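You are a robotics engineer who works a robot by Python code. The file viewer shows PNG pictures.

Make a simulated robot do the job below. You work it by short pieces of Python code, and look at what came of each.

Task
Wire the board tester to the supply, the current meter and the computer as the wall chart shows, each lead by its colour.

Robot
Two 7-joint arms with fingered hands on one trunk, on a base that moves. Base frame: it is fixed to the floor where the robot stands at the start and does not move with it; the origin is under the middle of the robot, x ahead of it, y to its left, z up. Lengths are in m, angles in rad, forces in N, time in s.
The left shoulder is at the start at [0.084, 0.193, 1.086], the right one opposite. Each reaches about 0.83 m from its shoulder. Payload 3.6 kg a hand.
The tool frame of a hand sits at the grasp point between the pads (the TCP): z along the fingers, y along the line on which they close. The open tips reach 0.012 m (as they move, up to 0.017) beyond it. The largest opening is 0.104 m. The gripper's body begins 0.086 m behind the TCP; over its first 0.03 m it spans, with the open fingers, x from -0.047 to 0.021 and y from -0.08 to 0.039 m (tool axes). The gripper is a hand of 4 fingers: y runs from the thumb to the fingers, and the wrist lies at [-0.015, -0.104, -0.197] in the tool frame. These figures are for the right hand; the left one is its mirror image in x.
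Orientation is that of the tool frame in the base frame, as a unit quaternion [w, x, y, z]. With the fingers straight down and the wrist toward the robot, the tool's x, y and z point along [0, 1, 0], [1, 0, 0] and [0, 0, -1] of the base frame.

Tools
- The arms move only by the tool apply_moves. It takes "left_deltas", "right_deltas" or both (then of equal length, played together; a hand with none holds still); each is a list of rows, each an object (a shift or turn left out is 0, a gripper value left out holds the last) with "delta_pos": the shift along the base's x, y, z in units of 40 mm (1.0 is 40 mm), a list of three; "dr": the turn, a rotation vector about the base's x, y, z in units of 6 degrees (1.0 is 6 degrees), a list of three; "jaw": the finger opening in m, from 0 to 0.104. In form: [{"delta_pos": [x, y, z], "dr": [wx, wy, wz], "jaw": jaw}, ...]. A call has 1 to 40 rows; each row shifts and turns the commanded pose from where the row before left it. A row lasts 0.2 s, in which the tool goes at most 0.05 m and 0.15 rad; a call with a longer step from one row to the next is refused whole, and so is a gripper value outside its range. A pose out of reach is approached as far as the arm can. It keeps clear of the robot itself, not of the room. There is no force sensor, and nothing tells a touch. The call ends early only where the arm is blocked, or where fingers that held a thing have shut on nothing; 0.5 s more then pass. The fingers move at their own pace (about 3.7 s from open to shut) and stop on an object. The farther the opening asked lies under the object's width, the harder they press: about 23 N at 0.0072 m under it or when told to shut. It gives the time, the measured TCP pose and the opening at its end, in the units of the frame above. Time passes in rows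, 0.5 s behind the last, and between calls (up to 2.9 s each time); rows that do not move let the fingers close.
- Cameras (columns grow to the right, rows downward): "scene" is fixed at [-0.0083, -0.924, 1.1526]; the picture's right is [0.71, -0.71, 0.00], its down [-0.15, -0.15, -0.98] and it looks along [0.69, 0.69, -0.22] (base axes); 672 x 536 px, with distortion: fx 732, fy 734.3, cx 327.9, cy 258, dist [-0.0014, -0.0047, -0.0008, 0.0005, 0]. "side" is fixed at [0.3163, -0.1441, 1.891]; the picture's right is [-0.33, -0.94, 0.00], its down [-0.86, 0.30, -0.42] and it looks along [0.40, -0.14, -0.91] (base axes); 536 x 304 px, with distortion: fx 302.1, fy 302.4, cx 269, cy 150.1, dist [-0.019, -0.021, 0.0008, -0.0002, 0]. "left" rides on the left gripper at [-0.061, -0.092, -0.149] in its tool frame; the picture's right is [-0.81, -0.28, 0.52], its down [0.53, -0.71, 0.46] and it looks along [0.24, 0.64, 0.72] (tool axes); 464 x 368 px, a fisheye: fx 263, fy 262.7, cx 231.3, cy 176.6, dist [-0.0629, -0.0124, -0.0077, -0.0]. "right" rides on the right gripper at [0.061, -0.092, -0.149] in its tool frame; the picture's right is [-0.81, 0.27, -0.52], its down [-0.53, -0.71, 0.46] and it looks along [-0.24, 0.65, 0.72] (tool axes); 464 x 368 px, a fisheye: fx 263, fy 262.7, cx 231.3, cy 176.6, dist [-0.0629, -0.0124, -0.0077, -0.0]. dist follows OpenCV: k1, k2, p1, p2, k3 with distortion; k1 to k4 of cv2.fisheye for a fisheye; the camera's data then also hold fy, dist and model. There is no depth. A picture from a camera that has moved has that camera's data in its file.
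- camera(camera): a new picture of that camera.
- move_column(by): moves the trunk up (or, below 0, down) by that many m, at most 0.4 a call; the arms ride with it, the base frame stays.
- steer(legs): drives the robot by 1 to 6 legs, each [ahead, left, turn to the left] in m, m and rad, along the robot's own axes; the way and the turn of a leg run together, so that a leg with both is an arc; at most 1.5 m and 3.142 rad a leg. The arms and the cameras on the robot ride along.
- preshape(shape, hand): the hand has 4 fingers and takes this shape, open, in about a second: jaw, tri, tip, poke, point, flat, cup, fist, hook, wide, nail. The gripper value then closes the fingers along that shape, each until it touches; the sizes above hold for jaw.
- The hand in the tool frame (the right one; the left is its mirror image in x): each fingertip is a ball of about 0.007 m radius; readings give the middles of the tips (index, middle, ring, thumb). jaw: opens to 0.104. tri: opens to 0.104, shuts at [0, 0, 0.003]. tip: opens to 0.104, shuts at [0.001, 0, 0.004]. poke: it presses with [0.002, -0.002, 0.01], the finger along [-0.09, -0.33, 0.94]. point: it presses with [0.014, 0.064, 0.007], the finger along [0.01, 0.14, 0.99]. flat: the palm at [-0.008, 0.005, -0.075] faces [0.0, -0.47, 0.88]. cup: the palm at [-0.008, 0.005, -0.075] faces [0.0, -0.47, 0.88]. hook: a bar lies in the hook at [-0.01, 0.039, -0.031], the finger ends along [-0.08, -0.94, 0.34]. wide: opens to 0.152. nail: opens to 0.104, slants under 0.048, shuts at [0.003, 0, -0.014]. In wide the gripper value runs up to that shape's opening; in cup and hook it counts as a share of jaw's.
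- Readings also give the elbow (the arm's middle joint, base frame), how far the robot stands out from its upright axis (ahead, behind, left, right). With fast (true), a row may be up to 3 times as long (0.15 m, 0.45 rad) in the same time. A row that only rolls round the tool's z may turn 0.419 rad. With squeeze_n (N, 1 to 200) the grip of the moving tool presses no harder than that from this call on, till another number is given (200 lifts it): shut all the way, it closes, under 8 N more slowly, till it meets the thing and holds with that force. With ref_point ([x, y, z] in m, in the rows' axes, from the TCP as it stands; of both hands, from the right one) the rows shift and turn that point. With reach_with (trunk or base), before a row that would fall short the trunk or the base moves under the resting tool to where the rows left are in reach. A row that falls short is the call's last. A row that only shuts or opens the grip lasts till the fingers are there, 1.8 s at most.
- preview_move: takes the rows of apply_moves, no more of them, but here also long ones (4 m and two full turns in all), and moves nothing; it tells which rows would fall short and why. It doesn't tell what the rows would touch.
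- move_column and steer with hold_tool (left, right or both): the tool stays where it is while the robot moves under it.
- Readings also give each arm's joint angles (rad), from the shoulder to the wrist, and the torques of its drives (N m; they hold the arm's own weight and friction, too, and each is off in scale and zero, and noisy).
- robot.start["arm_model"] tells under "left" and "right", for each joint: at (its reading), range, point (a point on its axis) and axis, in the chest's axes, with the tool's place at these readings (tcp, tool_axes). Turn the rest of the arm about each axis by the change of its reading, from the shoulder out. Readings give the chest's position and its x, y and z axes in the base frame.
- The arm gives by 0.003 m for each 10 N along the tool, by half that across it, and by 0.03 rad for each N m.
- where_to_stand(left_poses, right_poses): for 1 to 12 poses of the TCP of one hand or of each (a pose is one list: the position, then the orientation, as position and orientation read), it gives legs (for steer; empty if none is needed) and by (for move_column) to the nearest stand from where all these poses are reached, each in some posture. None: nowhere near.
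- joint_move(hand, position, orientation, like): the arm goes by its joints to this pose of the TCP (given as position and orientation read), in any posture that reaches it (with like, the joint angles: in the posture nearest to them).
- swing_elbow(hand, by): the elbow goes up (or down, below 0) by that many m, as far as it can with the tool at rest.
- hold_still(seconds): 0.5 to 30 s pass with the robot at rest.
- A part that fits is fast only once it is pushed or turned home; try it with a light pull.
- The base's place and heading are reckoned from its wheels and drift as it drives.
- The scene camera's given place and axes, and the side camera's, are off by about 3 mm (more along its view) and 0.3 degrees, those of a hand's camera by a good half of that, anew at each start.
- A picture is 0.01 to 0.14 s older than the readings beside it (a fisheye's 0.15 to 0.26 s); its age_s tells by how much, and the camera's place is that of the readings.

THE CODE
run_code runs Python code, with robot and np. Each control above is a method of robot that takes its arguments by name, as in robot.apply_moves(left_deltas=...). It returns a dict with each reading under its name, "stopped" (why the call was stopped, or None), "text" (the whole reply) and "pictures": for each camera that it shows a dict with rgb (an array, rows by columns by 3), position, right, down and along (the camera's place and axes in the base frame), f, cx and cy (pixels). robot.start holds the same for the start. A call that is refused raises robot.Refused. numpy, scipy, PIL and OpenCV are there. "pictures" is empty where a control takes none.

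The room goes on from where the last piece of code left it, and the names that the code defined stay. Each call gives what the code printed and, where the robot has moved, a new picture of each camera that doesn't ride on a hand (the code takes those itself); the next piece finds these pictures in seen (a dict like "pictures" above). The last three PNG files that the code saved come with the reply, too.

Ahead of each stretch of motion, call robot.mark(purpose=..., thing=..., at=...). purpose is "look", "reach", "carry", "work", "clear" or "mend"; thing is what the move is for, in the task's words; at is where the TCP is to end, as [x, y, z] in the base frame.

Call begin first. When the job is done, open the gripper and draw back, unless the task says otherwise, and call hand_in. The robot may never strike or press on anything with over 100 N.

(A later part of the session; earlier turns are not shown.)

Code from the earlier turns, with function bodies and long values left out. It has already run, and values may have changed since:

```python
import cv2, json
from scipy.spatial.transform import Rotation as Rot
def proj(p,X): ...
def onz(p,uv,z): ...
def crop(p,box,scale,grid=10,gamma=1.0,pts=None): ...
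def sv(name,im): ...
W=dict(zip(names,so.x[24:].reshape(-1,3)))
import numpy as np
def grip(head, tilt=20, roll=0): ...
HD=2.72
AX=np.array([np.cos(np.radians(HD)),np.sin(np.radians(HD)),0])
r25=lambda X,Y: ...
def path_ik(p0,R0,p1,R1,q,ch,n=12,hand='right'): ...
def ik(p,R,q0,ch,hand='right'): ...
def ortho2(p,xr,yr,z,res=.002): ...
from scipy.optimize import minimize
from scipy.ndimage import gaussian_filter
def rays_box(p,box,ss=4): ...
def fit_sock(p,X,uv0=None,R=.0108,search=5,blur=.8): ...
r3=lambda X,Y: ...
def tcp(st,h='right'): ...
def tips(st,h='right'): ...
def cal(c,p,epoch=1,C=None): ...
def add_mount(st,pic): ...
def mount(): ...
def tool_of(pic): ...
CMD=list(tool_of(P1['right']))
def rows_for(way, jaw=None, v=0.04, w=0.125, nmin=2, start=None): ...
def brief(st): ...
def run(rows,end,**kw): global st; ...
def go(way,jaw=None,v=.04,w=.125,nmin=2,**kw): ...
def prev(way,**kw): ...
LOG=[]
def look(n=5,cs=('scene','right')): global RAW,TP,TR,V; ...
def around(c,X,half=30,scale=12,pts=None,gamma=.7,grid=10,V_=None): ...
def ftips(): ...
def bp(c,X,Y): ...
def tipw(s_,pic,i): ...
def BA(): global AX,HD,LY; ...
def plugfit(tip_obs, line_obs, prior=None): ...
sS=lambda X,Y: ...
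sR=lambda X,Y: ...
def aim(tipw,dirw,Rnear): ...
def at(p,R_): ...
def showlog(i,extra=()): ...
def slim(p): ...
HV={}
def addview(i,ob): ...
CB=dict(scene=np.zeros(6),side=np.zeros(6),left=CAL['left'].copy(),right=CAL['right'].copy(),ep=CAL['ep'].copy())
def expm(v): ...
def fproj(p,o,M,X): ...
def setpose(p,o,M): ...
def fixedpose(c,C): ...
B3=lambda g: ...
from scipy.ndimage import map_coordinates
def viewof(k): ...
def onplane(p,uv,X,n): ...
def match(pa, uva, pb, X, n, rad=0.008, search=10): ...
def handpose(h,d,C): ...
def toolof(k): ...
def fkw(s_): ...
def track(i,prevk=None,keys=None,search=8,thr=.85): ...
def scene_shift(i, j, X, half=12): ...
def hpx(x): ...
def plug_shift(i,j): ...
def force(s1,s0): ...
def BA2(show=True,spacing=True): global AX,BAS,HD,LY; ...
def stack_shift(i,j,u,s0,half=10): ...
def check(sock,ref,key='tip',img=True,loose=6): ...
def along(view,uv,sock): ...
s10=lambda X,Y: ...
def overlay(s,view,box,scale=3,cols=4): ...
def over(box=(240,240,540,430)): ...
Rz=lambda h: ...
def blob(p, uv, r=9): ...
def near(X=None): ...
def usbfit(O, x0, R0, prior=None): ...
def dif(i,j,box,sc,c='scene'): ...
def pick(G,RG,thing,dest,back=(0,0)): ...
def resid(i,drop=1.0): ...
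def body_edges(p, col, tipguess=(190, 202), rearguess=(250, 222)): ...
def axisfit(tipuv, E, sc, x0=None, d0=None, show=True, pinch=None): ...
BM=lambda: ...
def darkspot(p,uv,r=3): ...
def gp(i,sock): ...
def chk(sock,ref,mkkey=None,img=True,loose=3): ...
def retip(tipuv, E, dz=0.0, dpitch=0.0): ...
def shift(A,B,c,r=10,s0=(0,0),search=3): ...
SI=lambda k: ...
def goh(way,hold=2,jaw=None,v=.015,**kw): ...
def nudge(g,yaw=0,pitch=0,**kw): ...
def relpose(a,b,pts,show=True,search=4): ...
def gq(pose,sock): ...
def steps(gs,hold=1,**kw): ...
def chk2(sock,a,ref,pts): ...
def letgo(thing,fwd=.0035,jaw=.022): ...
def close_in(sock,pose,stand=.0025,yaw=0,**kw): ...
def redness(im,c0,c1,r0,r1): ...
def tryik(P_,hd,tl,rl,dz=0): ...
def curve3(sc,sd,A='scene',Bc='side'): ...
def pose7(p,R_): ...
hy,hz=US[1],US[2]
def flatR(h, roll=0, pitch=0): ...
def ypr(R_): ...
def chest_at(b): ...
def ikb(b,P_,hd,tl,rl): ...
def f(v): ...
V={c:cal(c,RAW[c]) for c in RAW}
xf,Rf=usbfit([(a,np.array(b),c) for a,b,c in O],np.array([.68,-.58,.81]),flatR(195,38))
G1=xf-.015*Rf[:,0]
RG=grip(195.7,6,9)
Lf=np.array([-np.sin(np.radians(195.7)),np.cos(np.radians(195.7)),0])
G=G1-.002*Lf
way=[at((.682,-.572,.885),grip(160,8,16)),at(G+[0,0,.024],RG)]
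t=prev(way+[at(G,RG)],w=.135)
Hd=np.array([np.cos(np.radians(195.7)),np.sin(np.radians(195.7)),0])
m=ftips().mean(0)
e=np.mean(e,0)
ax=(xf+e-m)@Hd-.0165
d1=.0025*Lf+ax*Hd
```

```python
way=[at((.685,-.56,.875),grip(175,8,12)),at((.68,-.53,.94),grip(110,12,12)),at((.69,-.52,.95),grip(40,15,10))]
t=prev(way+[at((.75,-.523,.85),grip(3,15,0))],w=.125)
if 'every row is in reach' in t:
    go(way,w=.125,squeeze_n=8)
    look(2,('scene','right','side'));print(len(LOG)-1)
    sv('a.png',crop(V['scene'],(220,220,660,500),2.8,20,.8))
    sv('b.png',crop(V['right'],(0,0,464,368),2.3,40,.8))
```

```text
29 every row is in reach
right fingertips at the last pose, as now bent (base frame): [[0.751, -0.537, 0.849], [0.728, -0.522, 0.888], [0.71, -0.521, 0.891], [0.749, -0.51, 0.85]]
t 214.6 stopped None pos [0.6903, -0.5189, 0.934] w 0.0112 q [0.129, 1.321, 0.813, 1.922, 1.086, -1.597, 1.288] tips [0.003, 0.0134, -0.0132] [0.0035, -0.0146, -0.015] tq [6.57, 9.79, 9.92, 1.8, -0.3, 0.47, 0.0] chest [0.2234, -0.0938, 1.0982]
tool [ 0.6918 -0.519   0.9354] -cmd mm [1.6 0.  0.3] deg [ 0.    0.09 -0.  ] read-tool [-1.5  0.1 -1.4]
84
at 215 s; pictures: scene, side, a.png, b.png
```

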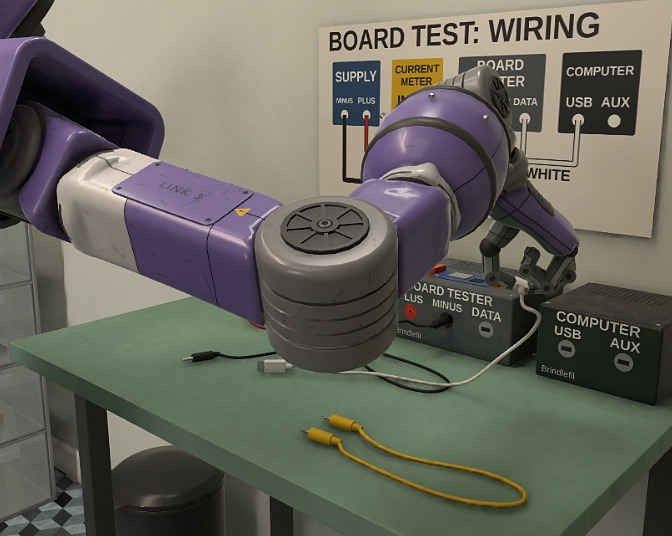

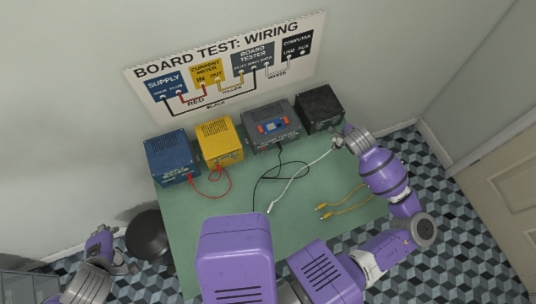

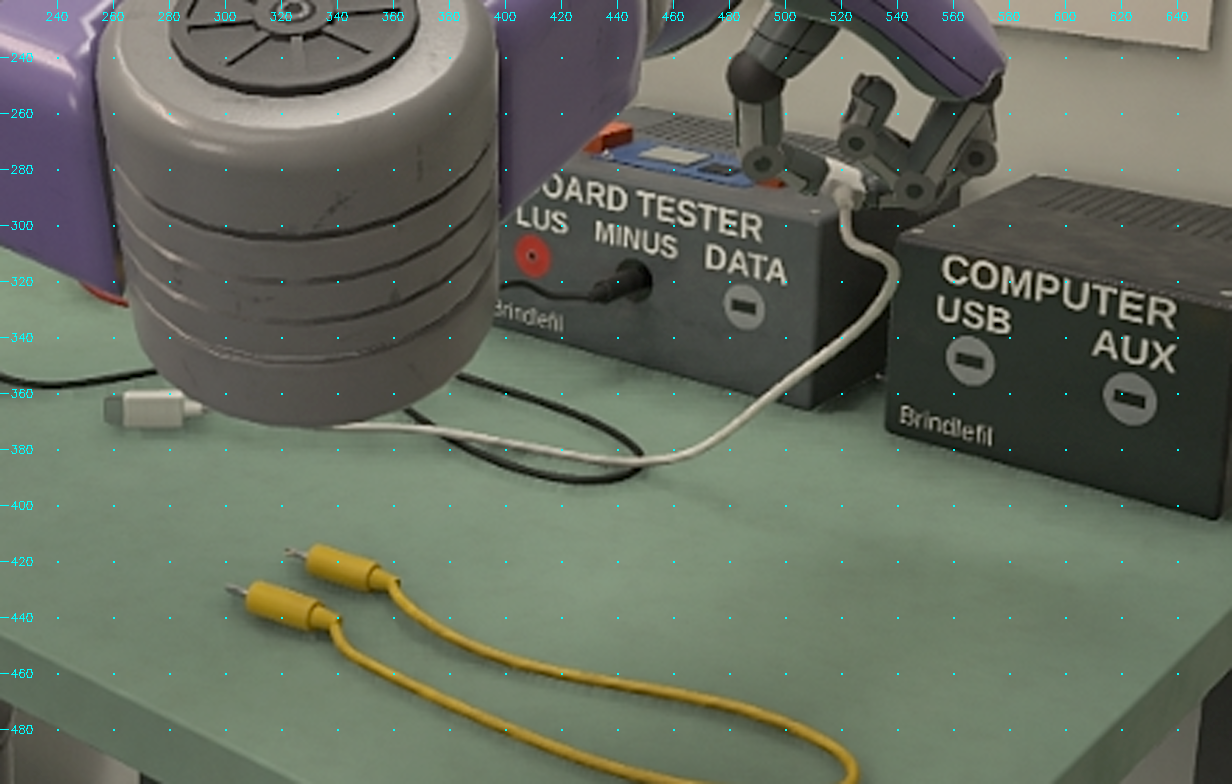

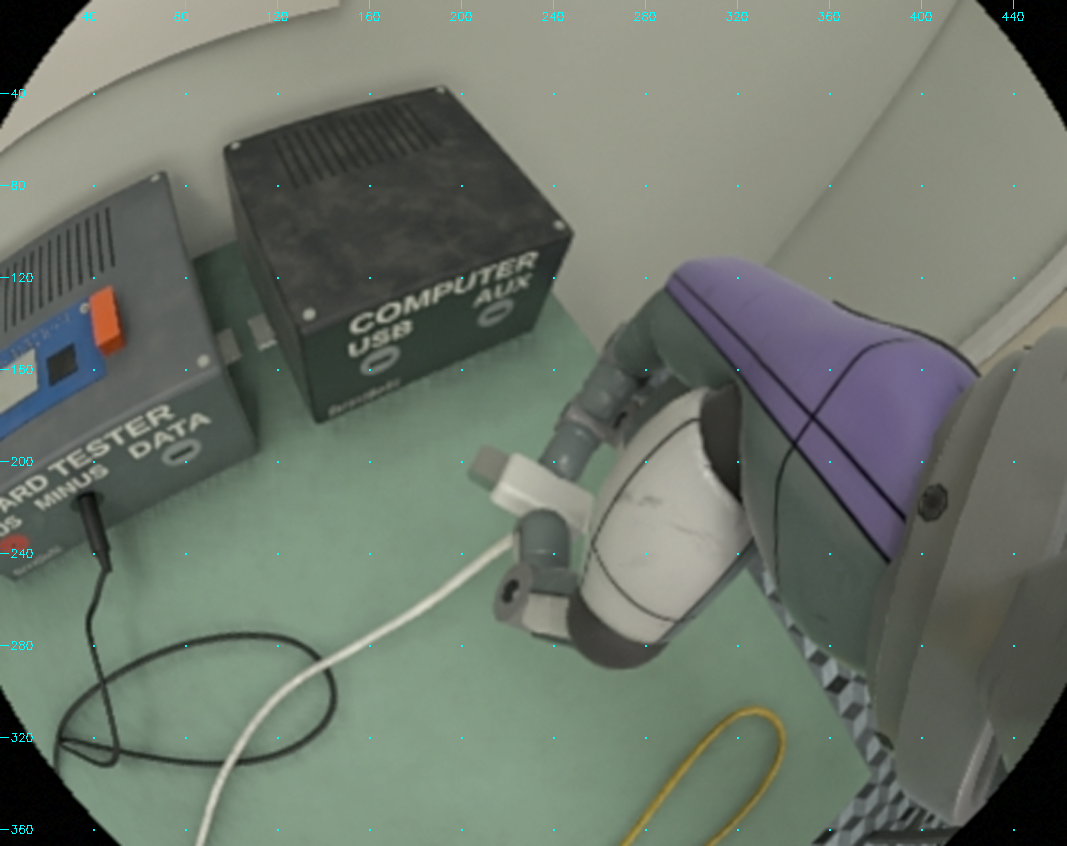

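```python
from scipy.special import ndtr
DM=np.array([.0275,.0043,.0074,.009,.0021,.006])  # body length, half thick, half wide; tip length, half thick, half wide
def boxfaces(x0,x1,a,b):
    c=np.array([[x,y,z] for x in(x0,x1) for y in(-a,a) for z in(-b,b)])
    return [(c[[0,1,3,2]],(-1,0,0)),(c[[4,5,7,6]],(1,0,0)),(c[[0,1,5,4]],(0,-1,0)),(c[[2,3,7,6]],(0,1,0)),(c[[0,2,6,4]],(0,0,-1)),(c[[1,3,7,5]],(0,0,1))]
def polycov(U,gx,gy,s=.12):
    c=U.mean(0);m=np.ones_like(gx)
    for i in range(len(U)):
        a,b=U[i],U[(i+1)%len(U)];n=np.array([a[1]-b[1],b[0]-a[0]]);n/=np.linalg.norm(n)+1e-12
        if n@(c-a)<0: n=-n
        m*=np.clip(.5+((gx-a[0])*n[0]+(gy-a[1])*n[1])*3,0,1)
    return m
def usbcov(p,box,x,R_,D=None,blur=.6):
    D=DM if D is None else D;gx,gy=np.meshgrid(box[0]-.5+(np.arange((box[2]-box[0])*3)+.5)/3,box[1]-.5+(np.arange((box[3]-box[1])*3)+.5)/3)
    oc=R_.T@(np.array(p['position'])-x);Bx=[boxfaces(-D[0],0,D[1],D[2]),boxfaces(0,D[3],D[4],D[5])];out=[[],[]]
    for k in(0,1):
        for c,n in Bx[k]: out[k].append(polycov(proj(p,x+c@R_.T),gx,gy) if (oc-c[0])@n>0 else np.zeros_like(gx))
    fr=1 if oc[0]>0 else 0;occ=np.clip(sum(out[fr]),0,1);out[1-fr]=[m*(1-occ) for m in out[1-fr]]
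    return np.stack([cv2.GaussianBlur(m,(0,0),blur*3)[1::3,1::3] for m in out[0]+out[1]],-1)
def usbpts(x,R_,D=None):
    D=DM if D is None else D
    return x+np.array([[xx,a*sy,b*sz] for xx,a,b in[(0,D[1],D[2]),(-D[0],D[1],D[2]),(D[3],D[4],D[5])] for sy in(-1,1) for sz in(-1,1)])@R_.T
def mkobs(p,x,R_,holes=(),band=2.2,blur=.65,tf=None):
    # tf: pose that carries the fitted frame into this view's world
    xw,Rw=(x,R_) if tf is None else (tf[0]+tf[1]@x,tf[1]@R_)
    U=proj(p,usbpts(xw,Rw));box=[int(U[:,0].min())-5,int(U[:,1].min())-5,int(U[:,0].max())+7,int(U[:,1].max())+7]
    from scipy.ndimage import distance_transform_edt as edt
    m=edt(usbcov(p,box,xw,Rw).sum(-1)<.5)<=band;gx,gy=np.meshgrid(np.arange(box[0],box[2]),np.arange(box[1],box[3]))
    for u,v,r in holes: m&=(gx-u)**2+(gy-v)**2>r*r
    a=(gx[m]-gx[m].mean())/10;b=(gy[m]-gy[m].mean())/10
    return dict(p=p,box=box,m=m,I=p['rgb'][box[1]:box[3],box[0]:box[2]].astype(float)[m],a=a,b=b,blur=blur,tf=tf,w=np.ones(m.sum()))
def obres(o,x,R_,D,sh=(0,0),img=False):
    if o['tf'] is not None: x,R_=o['tf'][0]+o['tf'][1]@x,o['tf'][1]@R_
    C=usbcov(o['p'],o['box'],x,R_,D,o['blur'])[o['m']];bg=1-C.sum(1);a,b=o['a'],o['b']
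    A=np.c_[C,bg,C*a[:,None],C*b[:,None],bg*a,bg*b,bg*a*a,bg*a*b,bg*b*b];lam=np.r_[[.003]*13,[.3]*24,[.05]*5];w=o['w'][:,None];I=o['I']-o['I'].mean(0)
    c=np.linalg.solve((A*w).T@(A*w)+np.diag(lam),(A*w).T@(I*w));e=I-A@c
    if img:
        im=np.zeros(o['m'].shape+(3,));im[o['m']]=A@c+o['I'].mean(0);return np.clip(im,0,255).astype(np.uint8)
    return e
def usbphoto(obs,x,R_,fitD=False,prior=None,show='c.png',its=3):
    v=np.zeros(12 if fitD else 6);un=lambda v:(x+v[:3]*1e-3,Rot.from_rotvec(v[3:6]*.03).as_matrix()@R_,DM+(v[6:]*1e-3 if fitD else 0))
    for it in range(its):
        for o in obs:
            e=np.linalg.norm(obres(o,*un(v)),axis=1);o['s']=max(np.median(e),4);o['w']=1/np.sqrt(1+(e/(2.5*o['s']))**2)
        def f(v):
            r=[(obres(o,*un(v))*o['w'][:,None]/o['s']/3).ravel() for o in obs]+[v[:3]/5,v[3:6]/5,v[6:]/1]
            if prior: r.append(prior(*un(v)[:2]))
            return np.concatenate(r)
        for k in range(3):
            r=f(v);J=np.array([(f(v+.05*e)-r)/.05 for e in np.eye(len(v))]).T;v=v-np.linalg.solve(J.T@J,J.T@r)
    sd=np.sqrt(np.diag(np.linalg.inv(J.T@J)));X,Rr,D=un(v);print('x',np.round(X*1e3,2),'moved',np.round(v[:3],2),np.round(v[3:6]*1.72,1),'sd',np.round(sd*np.r_[1,1,1,1.72,1.72,1.72,[1]*(len(v)-6)],2),'D',np.round(D*1e3,2),[round(o['s'],1) for o in obs])
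    if show:
        rows=[]
        for o in obs:
            b=o['box'];im=np.vstack([o['p']['rgb'][b[1]:b[3],b[0]:b[2]],obres(o,X,Rr,D,img=True)]);rows.append(cv2.resize(im,(int(im.shape[1]*700/im.shape[0]),700),interpolation=cv2.INTER_CUBIC))
        sv(show,np.hstack(rows))
    return X,Rr,D
# sizes from the plug on the table, seen in hand views 78 and 80
p78=cal('right',LOG[78][1]['right']);p80=viewof(80);ps80=cal('scene',LOG[80][1]['scene'])
x78=np.array([.6743,-.5778,.8088]);R78=flatR(195.2,39.6,-5.7)
a=usbphoto([mkobs(p78,x78,R78,[(188,187,7)])],x78,R78,True,prior=lambda x,R_:np.array([(x[2]-.8085)/.0005]),show='a.png');print(ypr(a[1]))
b=usbphoto([mkobs(p80,xf,Rf,[(233,240,13),(222,243,4),(226,203,5.5)]),mkobs(ps80,xf,Rf,[(560,406,4)])],xf,Rf,True,show='b.png');print(ypr(b[1]))
```

```text
x [ 675.31 -576.82  808.15] moved [ 1.01  0.98 -0.65] [5.1 3.3 0.7] sd [0.21 0.19 0.43 0.65 1.14 0.31 0.3  0.06 0.12 0.17 0.13 0.16] D [26.81  3.58  7.49 10.73  2.06  5.73] [np.float64(4.7)]
[-164.6   -3.8   33.8]
x [ 676.17 -577.52  808.32] moved [-0.18  0.3   0.08] [ 4.6  1.3 -0.1] sd [0.08 0.06 0.1  0.53 0.39 0.18 0.11 0.07 0.05 0.3  0.17 0.33] D [27.36  3.54  7.68  8.94  1.24  6.5 ] [4, np.float64(6.3)]
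[-165.    -6.8   35.1]
at 215 s; pictures: a.png, b.png
```

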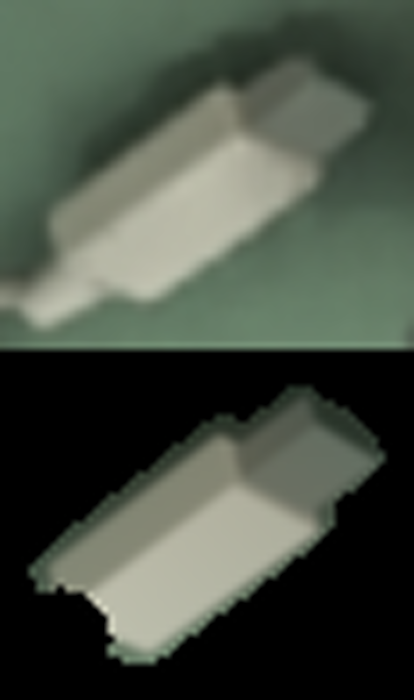

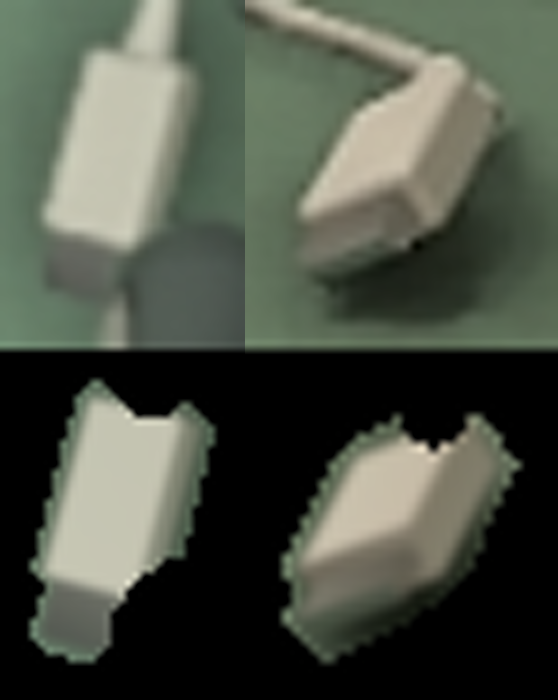

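```python
DM=np.array([.0273,.0037,.0076,.010,.0021,.0059])
def handcam(i):
    o,M,pt,Rt=handpose(HV['r1'],HV['r1']['d'],CB);return setpose(LOG[i][1]['right'],Rt.T@(o-pt),Rt.T@M)
def pinchprior(i,ax,s=.0006):
    ft=np.array(LOG[i][0]['right_fingertips'])[[0,3]];m=ft.mean(0)
    return lambda x,R_:np.array([(m-x)@R_[:,ax]/s,(m-x)@R_[:,3-ax]/(.0015 if ax==2 else .003)])
x76=np.array([.0189,-.0034,-.0133]);R76=Rot.from_matrix([[.988,.062,-.143],[-.068,.997,-.042],[.14,.052,.989]]).as_matrix()
a=usbphoto([mkobs(handcam(76),x76,R76,[(236,231,14),(275,222,22),(243,196,10.5)])],x76,R76,True,prior=pinchprior(76,1),show='a.png')
Rh=LOG[83][1];tp83,tr83=tool_of(Rh['right']);R83=tr83.T@flatR(195.7,12,-8);x83=np.array([.0185,-.001,-.011])
b=usbphoto([mkobs(handcam(83),x83,R83,[(236,233,14),(275,222,22)])],x83,R83,True,prior=pinchprior(83,2),show='b.png');print(np.round(b[1],3),ypr(tr83@b[1]))
```

```text
x [ 18.28  -2.63 -11.38] moved [-0.62  0.77  1.92] [ 1.7  1.  -0. ] sd [0.18 0.29 0.44 2.53 0.99 0.69 0.41 0.15 0.48 0.15 0.1  0.38] D [28.5   3.18  8.09  9.25  2.12  6.05] [np.float64(5.1)]
x [ 17.93  -0.02 -11.28] moved [-0.57  0.98 -0.28] [4.  5.9 1.5] sd [0.15 0.18 0.25 1.82 0.8  0.74 0.21 0.21 0.22 0.21 0.17 0.21] D [26.76  3.64  7.5   8.89  2.16  6.04] [np.float64(5.3)]
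[[ 0.989  0.139 -0.05 ]
 [ 0.032  0.13   0.991]
 [ 0.145 -0.982  0.124]] [-165.8   -2.4   16.3]
at 215 s; pictures: a.png, b.png
```

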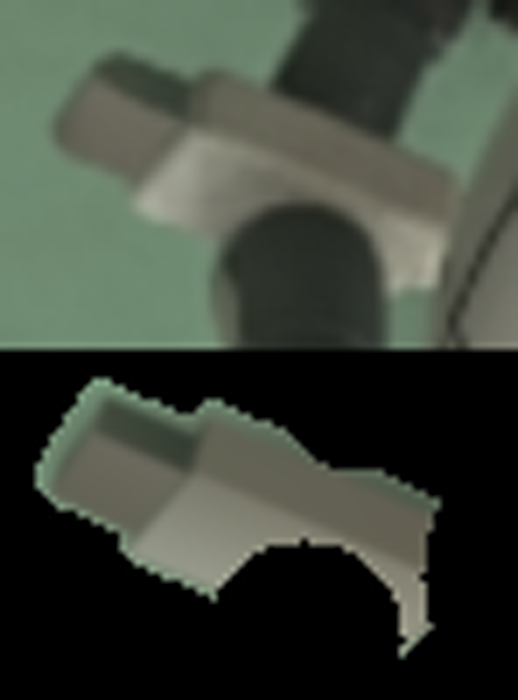

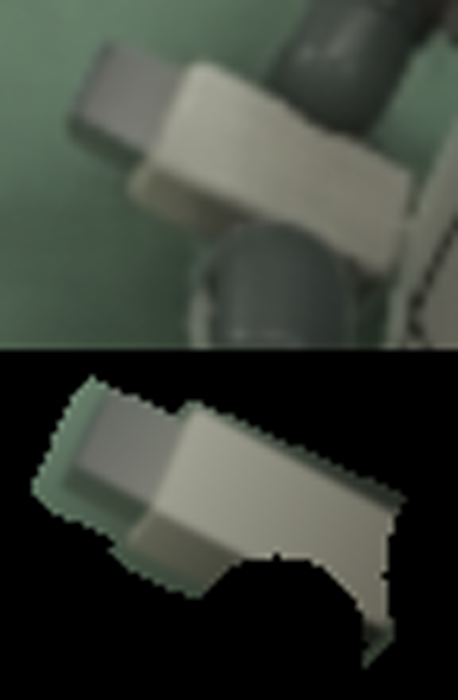

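```python
DM=np.array([.0273,.0036,.0076,.009,.00215,.006])
XU,RU,_=usbphoto([mkobs(handcam(84),b[0],b[1],[(236,233,14),(275,222,22)])],b[0],b[1],prior=pinchprior(84,2),show=None);print(np.round(RU,3))
def uaim(sock,stand,yaw=0,pitch=0,roll=0):
    R_=flatR(HD+yaw,roll,pitch)@RU.T;return W[sock]-stand*AX-R_@(XU+DM[3]*RU[:,0]),R_
pA,RA=uaim('c_usb',.04)
way=[(pA+[-.008,0,.095],RA),(pA+[-.003,0,.06],RA)]
t=prev(way+[(pA,RA),uaim('c_usb',-.012)])
if 'every row is in reach' in t:
    go(way,v=.025,w=.11)
    look(4,('scene','right','side'));print(len(LOG)-1)
    sv('a.png',crop(V['scene'],(220,220,660,500),2.8,20,.8))
    sv('b.png',crop(V['right'],(0,0,464,368),2.3,40,.8))
    sv('c.png',crop(V['side'],(230,110,390,230),7,20,.8))
```

```text
x [ 17.84   0.4  -10.6 ] moved [-0.09  0.42  0.68] [ 3.2 -2.   3.4] sd [0.13 0.19 0.29 0.64 0.43 0.3 ] D [27.3   3.6   7.6   9.    2.15  6.  ] [4]
[[ 0.98   0.164 -0.114]
 [ 0.081  0.193  0.978]
 [ 0.182 -0.967  0.176]]
11 every row is in reach
right fingertips at the last pose, as now bent (base frame): [[0.798, -0.533, 0.847], [0.776, -0.513, 0.885], [0.759, -0.512, 0.889], [0.794, -0.507, 0.843]]
t 216.9 stopped None pos [0.7404, -0.5271, 0.8897] w 0.0112 q [-0.232, 1.916, 0.546, 1.827, 0.941, -1.593, 2.276] tips [0.0023, 0.0127, -0.0142] [0.0017, -0.0138, -0.0148] tq [10.8, 6.03, 9.57, -0.28, -0.79, -0.34, 0.05] chest [0.2234, -0.0938, 1.0982]
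tool [ 0.7416 -0.5274  0.8891] -cmd mm [ 0.6 -0.3 -2.7] deg [-0.13 -0.03 -0.11] read-tool [-1.2  0.3  0.6]
85
at 217 s; pictures: scene, side, a.png, b.png, c.png
```

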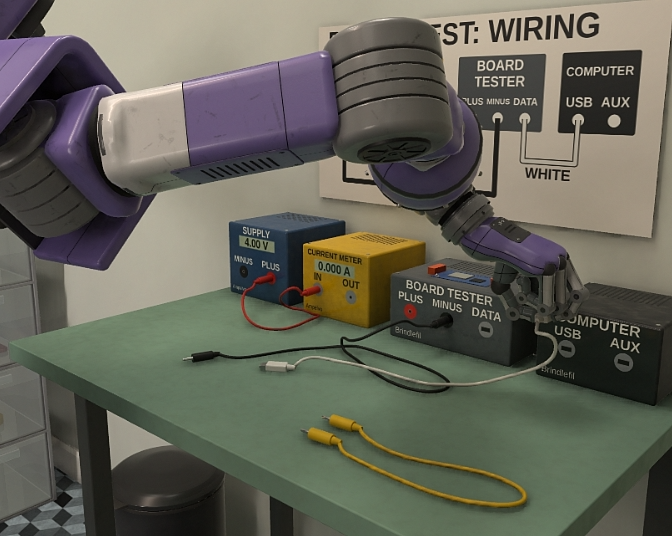

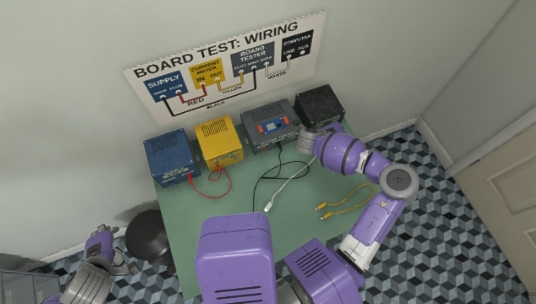

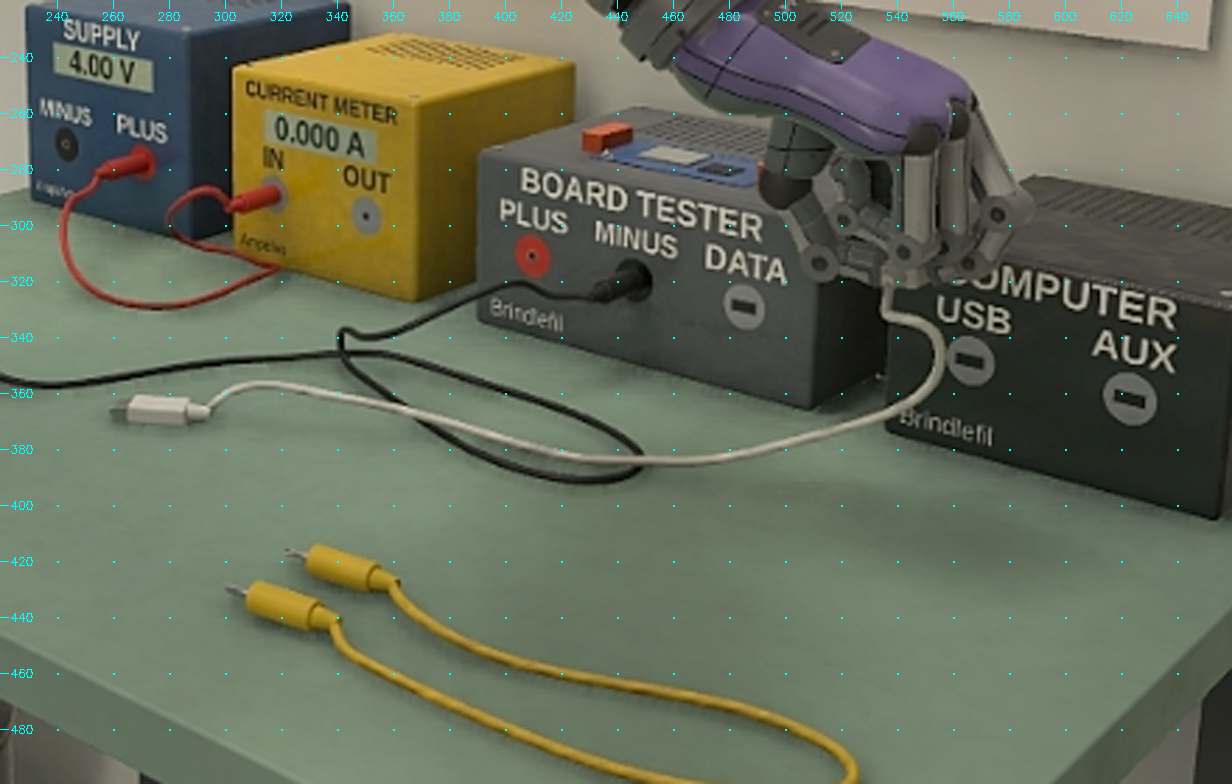

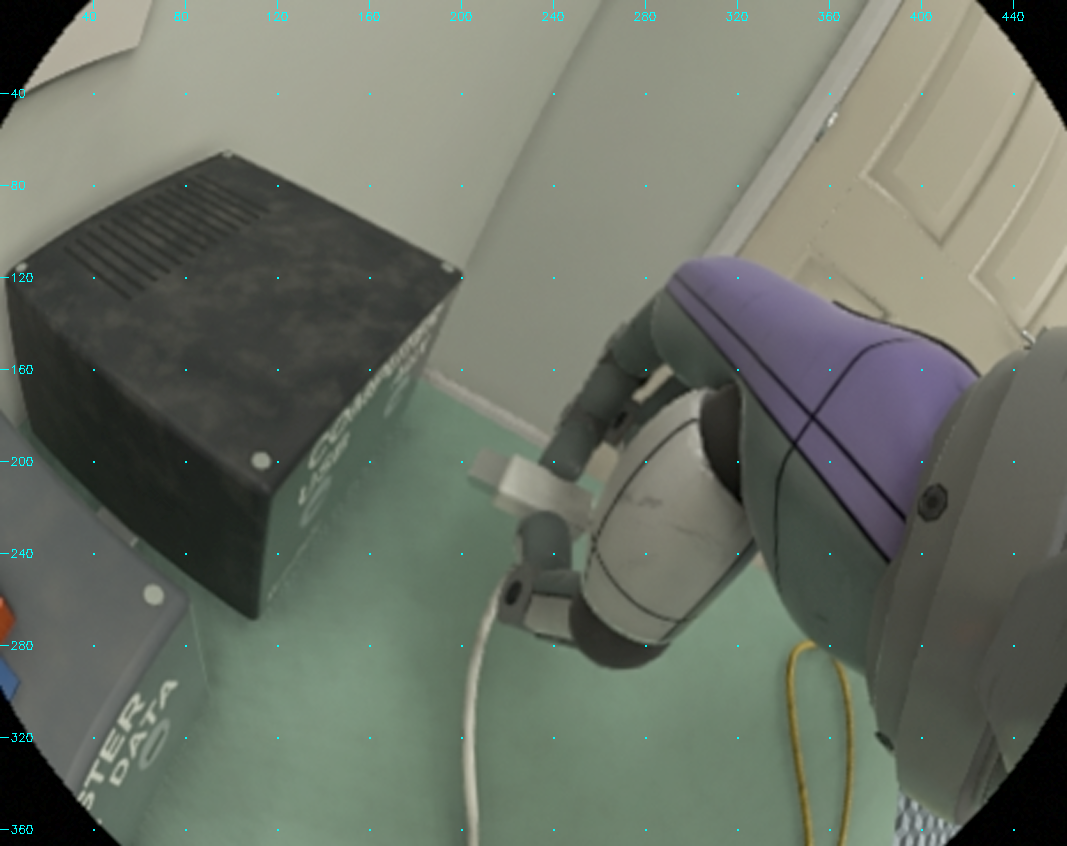

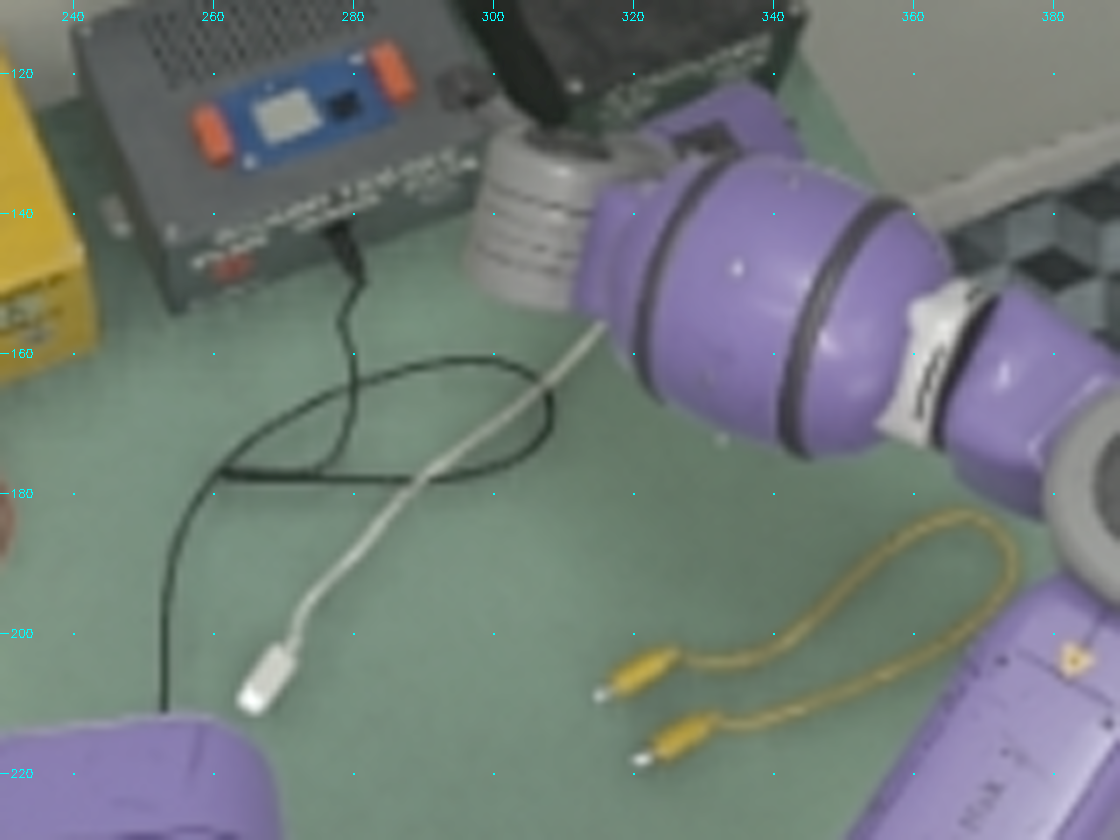

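```python
p84=cal('right',LOG[84][1]['right']);p85=V['right']
W['scr_c_bl']=onz(p84,blob(p84,(102,63),4),.896);W['scr_c_br']=onz(p84,blob(p84,(191.5,39.5),3),.896);print(W['scr_c_bl'],W['scr_c_br'])
def obsview(i,socks,scr,rb=5):
    p=cal('right',LOG[i][1]['right']);ob={}
    for k in socks:
        uv,e=fit_sock(p,W[k],search=4)
        if e<.25: ob[k]=(uv,.2)
    for k in scr:
        X=W[k];r_=int(np.clip(.0035*263/np.linalg.norm(X-p['position']),2,9)+2);ob[k]=(blob(p,blob(p,proj(p,X),r_+1),r_),.25)
    print(i,{k:np.round(o[0]-proj(p,W[k]),1).tolist() for k,o in ob.items()});return ob
def fit_screw(p,X,search=4,R=.0022,Ro=.0042):
    c=proj(p,X);th=np.linspace(0,6.28,20);ring=proj(p,X+Ro*np.c_[np.cos(th),np.sin(th),0*th]);box=[int(ring[:,0].min())-3,int(ring[:,1].min())-3,int(ring[:,0].max())+4,int(ring[:,1].max())+4]
    d=rays_box(p,box);o=np.array(p['position']);r=np.linalg.norm(o+d*((X[2]-o[2])/d[...,2])[...,None]-X,axis=2)
    dn=lambda m:cv2.resize(gaussian_filter(m.astype(float),.7*4),None,fx=.25,fy=.25,interpolation=cv2.INTER_AREA);m=dn(r<Ro)>.4;T=dn(r<R)[m];T-=T.mean();T/=np.linalg.norm(T)
    gx,gy=np.meshgrid(np.arange(box[0],box[2]),np.arange(box[1],box[3]));from scipy.ndimage import spline_filter
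    g=spline_filter(p['rgb'].astype(float).mean(2))
    def f(s): I=map_coordinates(g,[gy[m]+s[1],gx[m]+s[0]],prefilter=False);I=I-I.mean();return 1-T@I/(np.linalg.norm(I)+1)
    s0=min((np.array([a,b])*.5 for a in range(-2*search,2*search+1) for b in range(-2*search,2*search+1)),key=f)
    r=minimize(f,s0,method='Nelder-Mead',options=dict(initial_simplex=[s0,s0+[.3,0],s0+[0,.3]],xatol=.01,fatol=1e-6));return c+r.x,1-r.fun
def obsview(i,socks,scr=None,search=4):
    p=cal('right',LOG[i][1]['right']);ob={}
    for k in socks:
        uv,e=fit_sock(p,W[k],search=search)
        if e<.25: ob[k]=(uv,.2)
    for k in scr or [k for k in W if k[:4]=='scr_']:
        u=proj(p,W[k])
        if not(7<u[0]<457 and 7<u[1]<361) or np.linalg.norm(u-[231,177])>262 or (W[k]-p['position'])@p['along']<0: continue
        uv,c=fit_screw(p,W[k],search)
        if c>.85: ob[k]=(uv,.2)
    print(i,{k:np.round(o[0]-proj(p,W[k]),1).tolist() for k,o in ob.items()});return ob
addview(84,obsview(84,['c_usb','c_aux','t_data']));addview(85,obsview(85,['c_usb','t_data']))
HV[80]['ob'].update({k:v for k,v in obsview(80,[]).items()})
BA2(False);print(resid(80),resid(84),resid(85));print({k:np.round(W[k],4) for k in W if k[:5]=='scr_c' or k[:2]=='c_'})
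XU,RU,_=usbphoto([mkobs(handcam(85),XU,RU,[(236,233,14),(275,222,22)])],XU,RU,prior=pinchprior(85,2),show=None);print(np.round(RU,3))
pA,RA=uaim('c_usb',.03)
goh([(pA+[0,0,.002],RA)],hold=1,v=.02)
look(8,('scene','right'));print(len(LOG)-1)
sv('a.png',crop(V['scene'],(220,220,660,500),2.8,20,.8))
sv('b.png',crop(V['right'],(0,0,464,368),2.3,40,.8))
sv('c.png',crop(V['scene'],(510,320,600,410),11,10,.6))
```

```text
[ 0.9547 -0.4822  0.896 ] [ 0.9566 -0.6177  0.896 ]
84 {'c_usb': [0.3, -0.8], 'c_aux': [0.2, -0.6], 't_data': [0.1, -1.0], 'scr_t_fr': [0.4, -1.3], 'scr_c_fl': [0.5, -1.4], 'scr_c_fr': [-0.0, -1.0], 'scr_t_br': [0.6, -1.1], 'scr_c_bl': [0.6, 2.0], 'scr_c_br': [-0.9, 0.7]}
85 {'c_usb': [-1.1, 2.5], 't_data': [0.5, 1.7], 'scr_t_fr': [0.2, 3.4], 'scr_c_fl': [-1.0, 3.0]}
80 {'scr_t_fr': [0.1, -0.2], 'scr_c_fl': [0.3, 0.1]}
{'t_plus': [-0.1, -0.1], 't_data': [0.1, 0.0], 'c_usb': [-0.1, -0.1], 'm_out': [-0.0, -0.0], 'scr_t_fr': [0.1, 0.2], 'scr_c_fl': [0.0, -0.1], 'y1_tip': [0.1, 0.2], 'y2_tip': [-0.1, 0.1]} {'c_usb': [-0.1, -0.1], 'c_aux': [0.1, -0.2], 't_data': [0.1, -0.0], 'scr_t_fr': [-0.1, 0.0], 'scr_c_fl': [-0.1, 0.1], 'scr_c_fr': [0.0, -0.0], 'scr_t_br': [-0.0, 0.1], 'scr_c_bl': [0.0, 0.0], 'scr_c_br': [-0.0, 0.0]} {'c_usb': [0.3, -0.1], 't_data': [-0.1, 0.1], 'scr_t_fr': [-0.2, -0.2], 'scr_c_fl': [0.1, 0.1]}
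{'c_usb': array([ 0.8082, -0.5204,  0.8446]), 'c_aux': array([ 0.8116, -0.5903,  0.8446]), 'scr_c_fl': array([ 0.8146, -0.488 ,  0.8955]), 'scr_c_fr': array([ 0.8211, -0.6218,  0.8955]), 'scr_c_bl': array([ 0.9481, -0.4815,  0.8955]), 'scr_c_br': array([ 0.9537, -0.6146,  0.8955])}
x [17.03  0.82 -8.93] moved [-0.81  0.42  1.67] [-2.6 -0.2 -2. ] sd [0.15 0.21 0.31 0.55 0.79 0.48] D [27.3   3.6   7.6   9.    2.15  6.  ] [np.float64(5.1)]
[[ 0.981  0.174 -0.08 ]
 [ 0.055  0.143  0.988]
 [ 0.183 -0.974  0.131]]
t 218.3 stopped None pos [0.7541, -0.5236, 0.8349] w 0.0113 q [-0.412, 1.984, 0.557, 1.73, 0.97, -1.436, 2.391] tips [0.0023, 0.0127, -0.0142] [0.0017, -0.0138, -0.0148] tq [10.98, 5.33, 9.41, -1.14, -0.6, -0.32, 0.07] chest [0.2234, -0.0939, 1.0982]
tool [ 0.7558 -0.5239  0.8342] -cmd mm [ 1.6  0.9 -0.6] deg [ 0.08 -0.4   0.12] read-tool [-1.7  0.3  0.7]
86
at 218 s; pictures: scene, side, a.png, b.png, c.png
```

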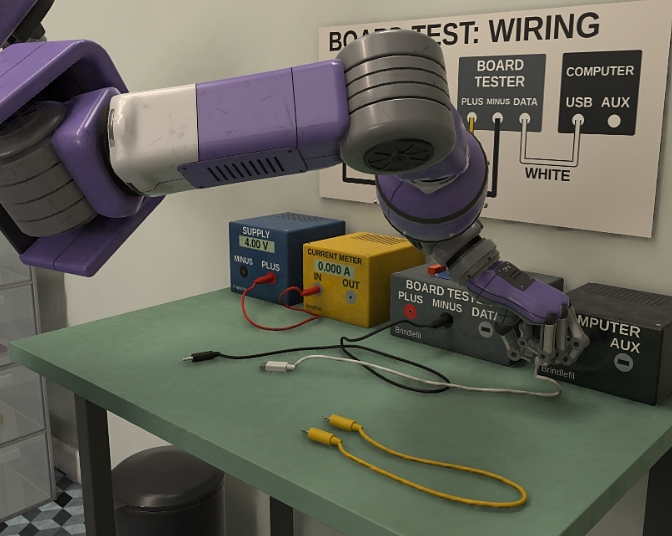

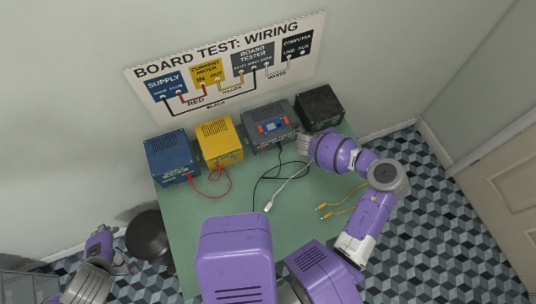

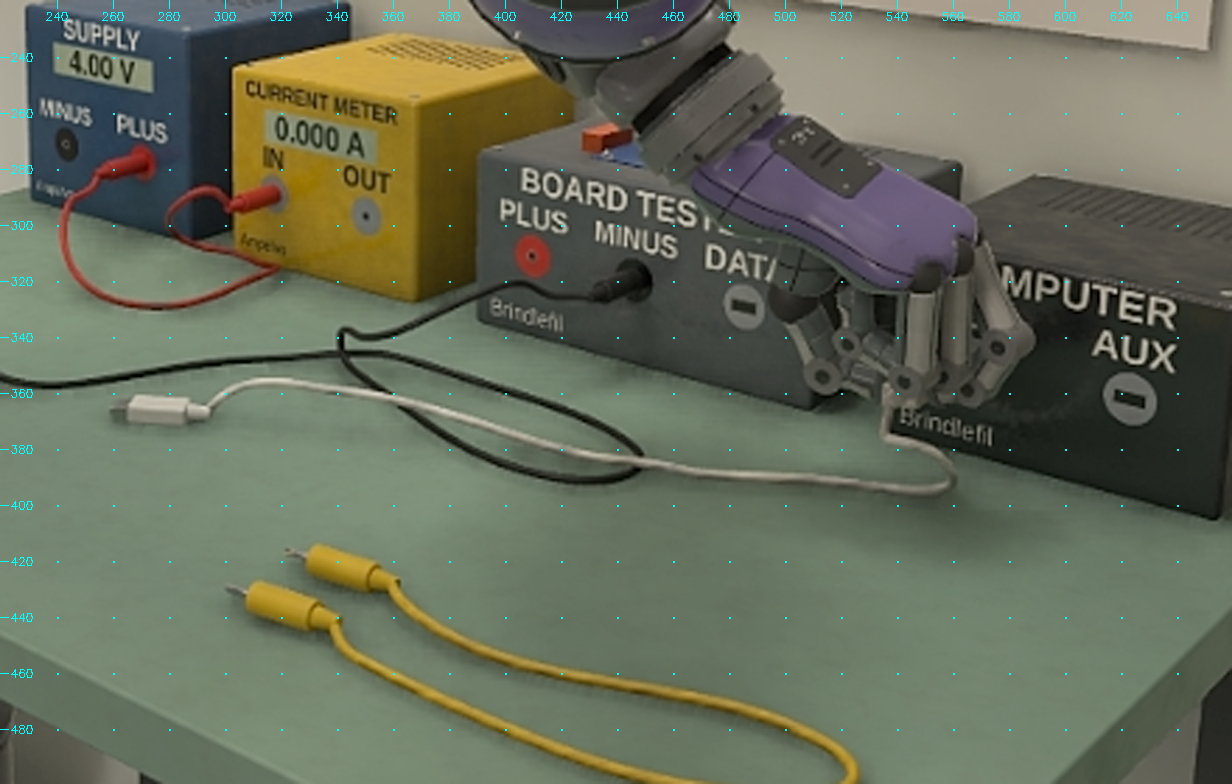

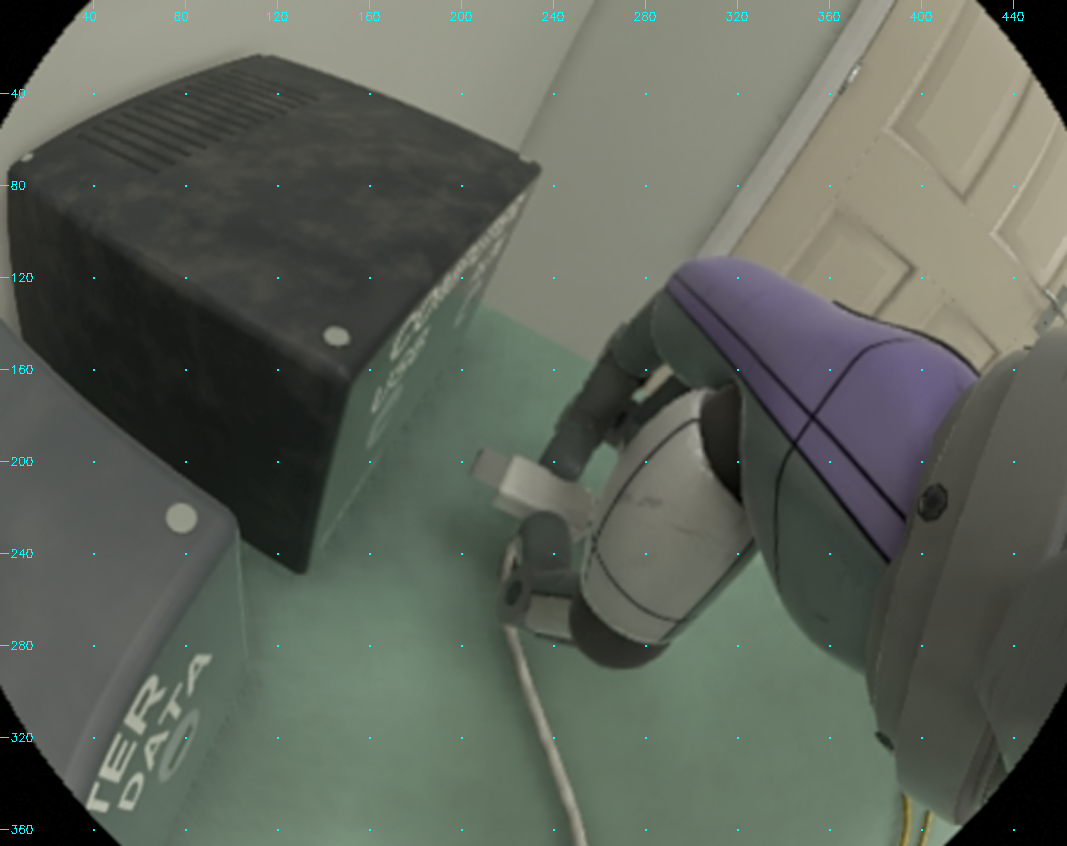

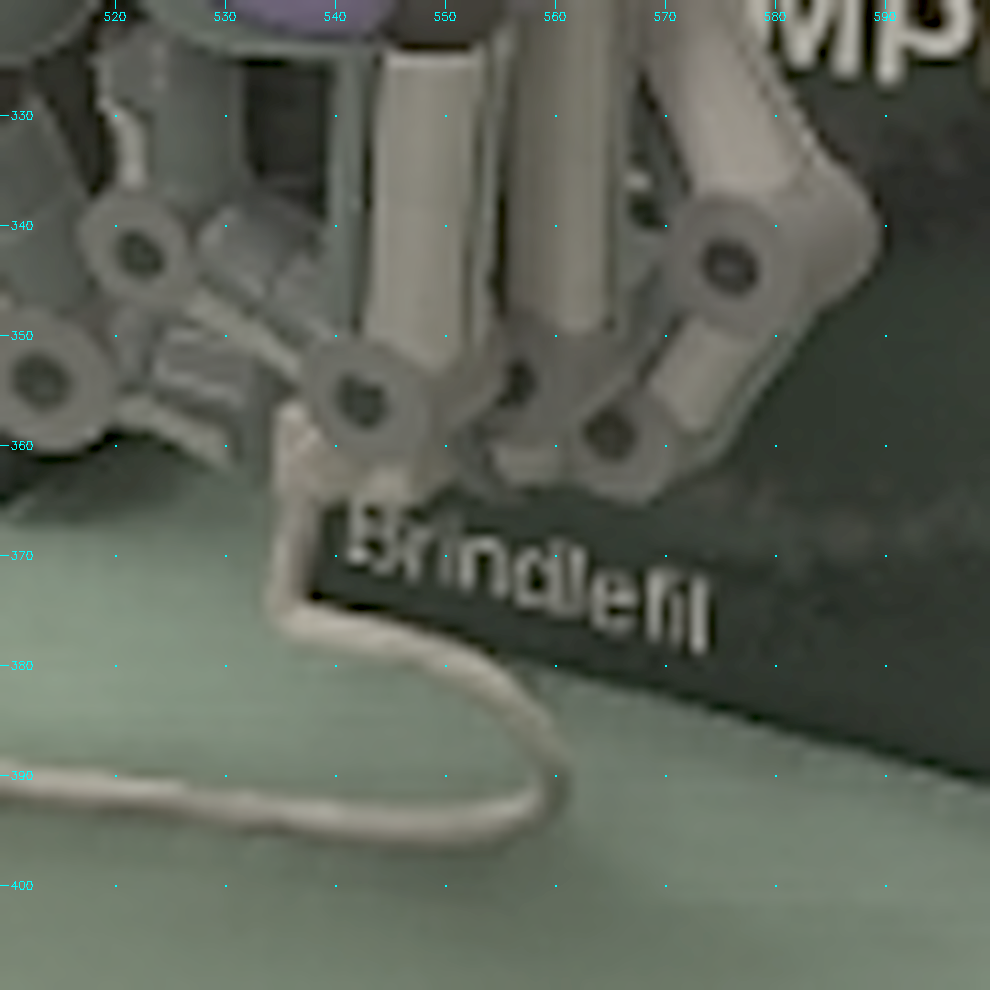

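```python
sv('a.png',np.hstack([crop(LOG[i][1]['right'],(195,185,260,245),4.6,10,.8) for i in(83,84,85,86)]))
sv('b.png',np.hstack([crop(LOG[84][1]['scene'],(480,250,580,320),6.5,10,.7),crop(LOG[85][1]['scene'],(500,280,600,350),6.5,10,.7)]))
sv('c.png',crop(LOG[83][1]['right'],(0,0,464,368),2.3,40,.8))
HI=lambda k:LOG[k][1]['right']['rgb']
for c,r in[((210,200),7),((222,203),7),((217,212),6),((236,228),8),((243,197),8)]:
    print(c,[(np.round(s[0],2).tolist(),round(s[1],2)) for s in[shift(HI(i),HI(j),c,r) for i,j in((83,84),(84,85),(85,86))]])
```

```text
(210, 200) [([8.12, 6.93], np.float64(0.79)), ([1.67, 3.31], np.float64(0.68)), ([2.78, -0.31], np.float64(0.55))]
(222, 203) [([-0.09, 0.16], np.float64(0.95)), ([0.18, 1.14], np.float64(0.99)), ([0.26, 0.45], np.float64(0.99))]
(217, 212) [([-1.96, 6.49], np.float64(0.88)), ([4.1, -6.52], np.float64(0.94)), ([0.34, 0.19], np.float64(0.99))]
(236, 228) [([1.05, -0.53], np.float64(0.95)), ([0.73, 1.28], np.float64(0.91)), ([-0.24, -0.04], np.float64(0.96))]
(243, 197) [([3.11, 3.38], np.float64(0.25)), ([1.72, -0.57], np.float64(0.34)), ([-0.38, -0.39], np.float64(0.92))]
at 218 s; pictures: a.png, b.png, c.png
```

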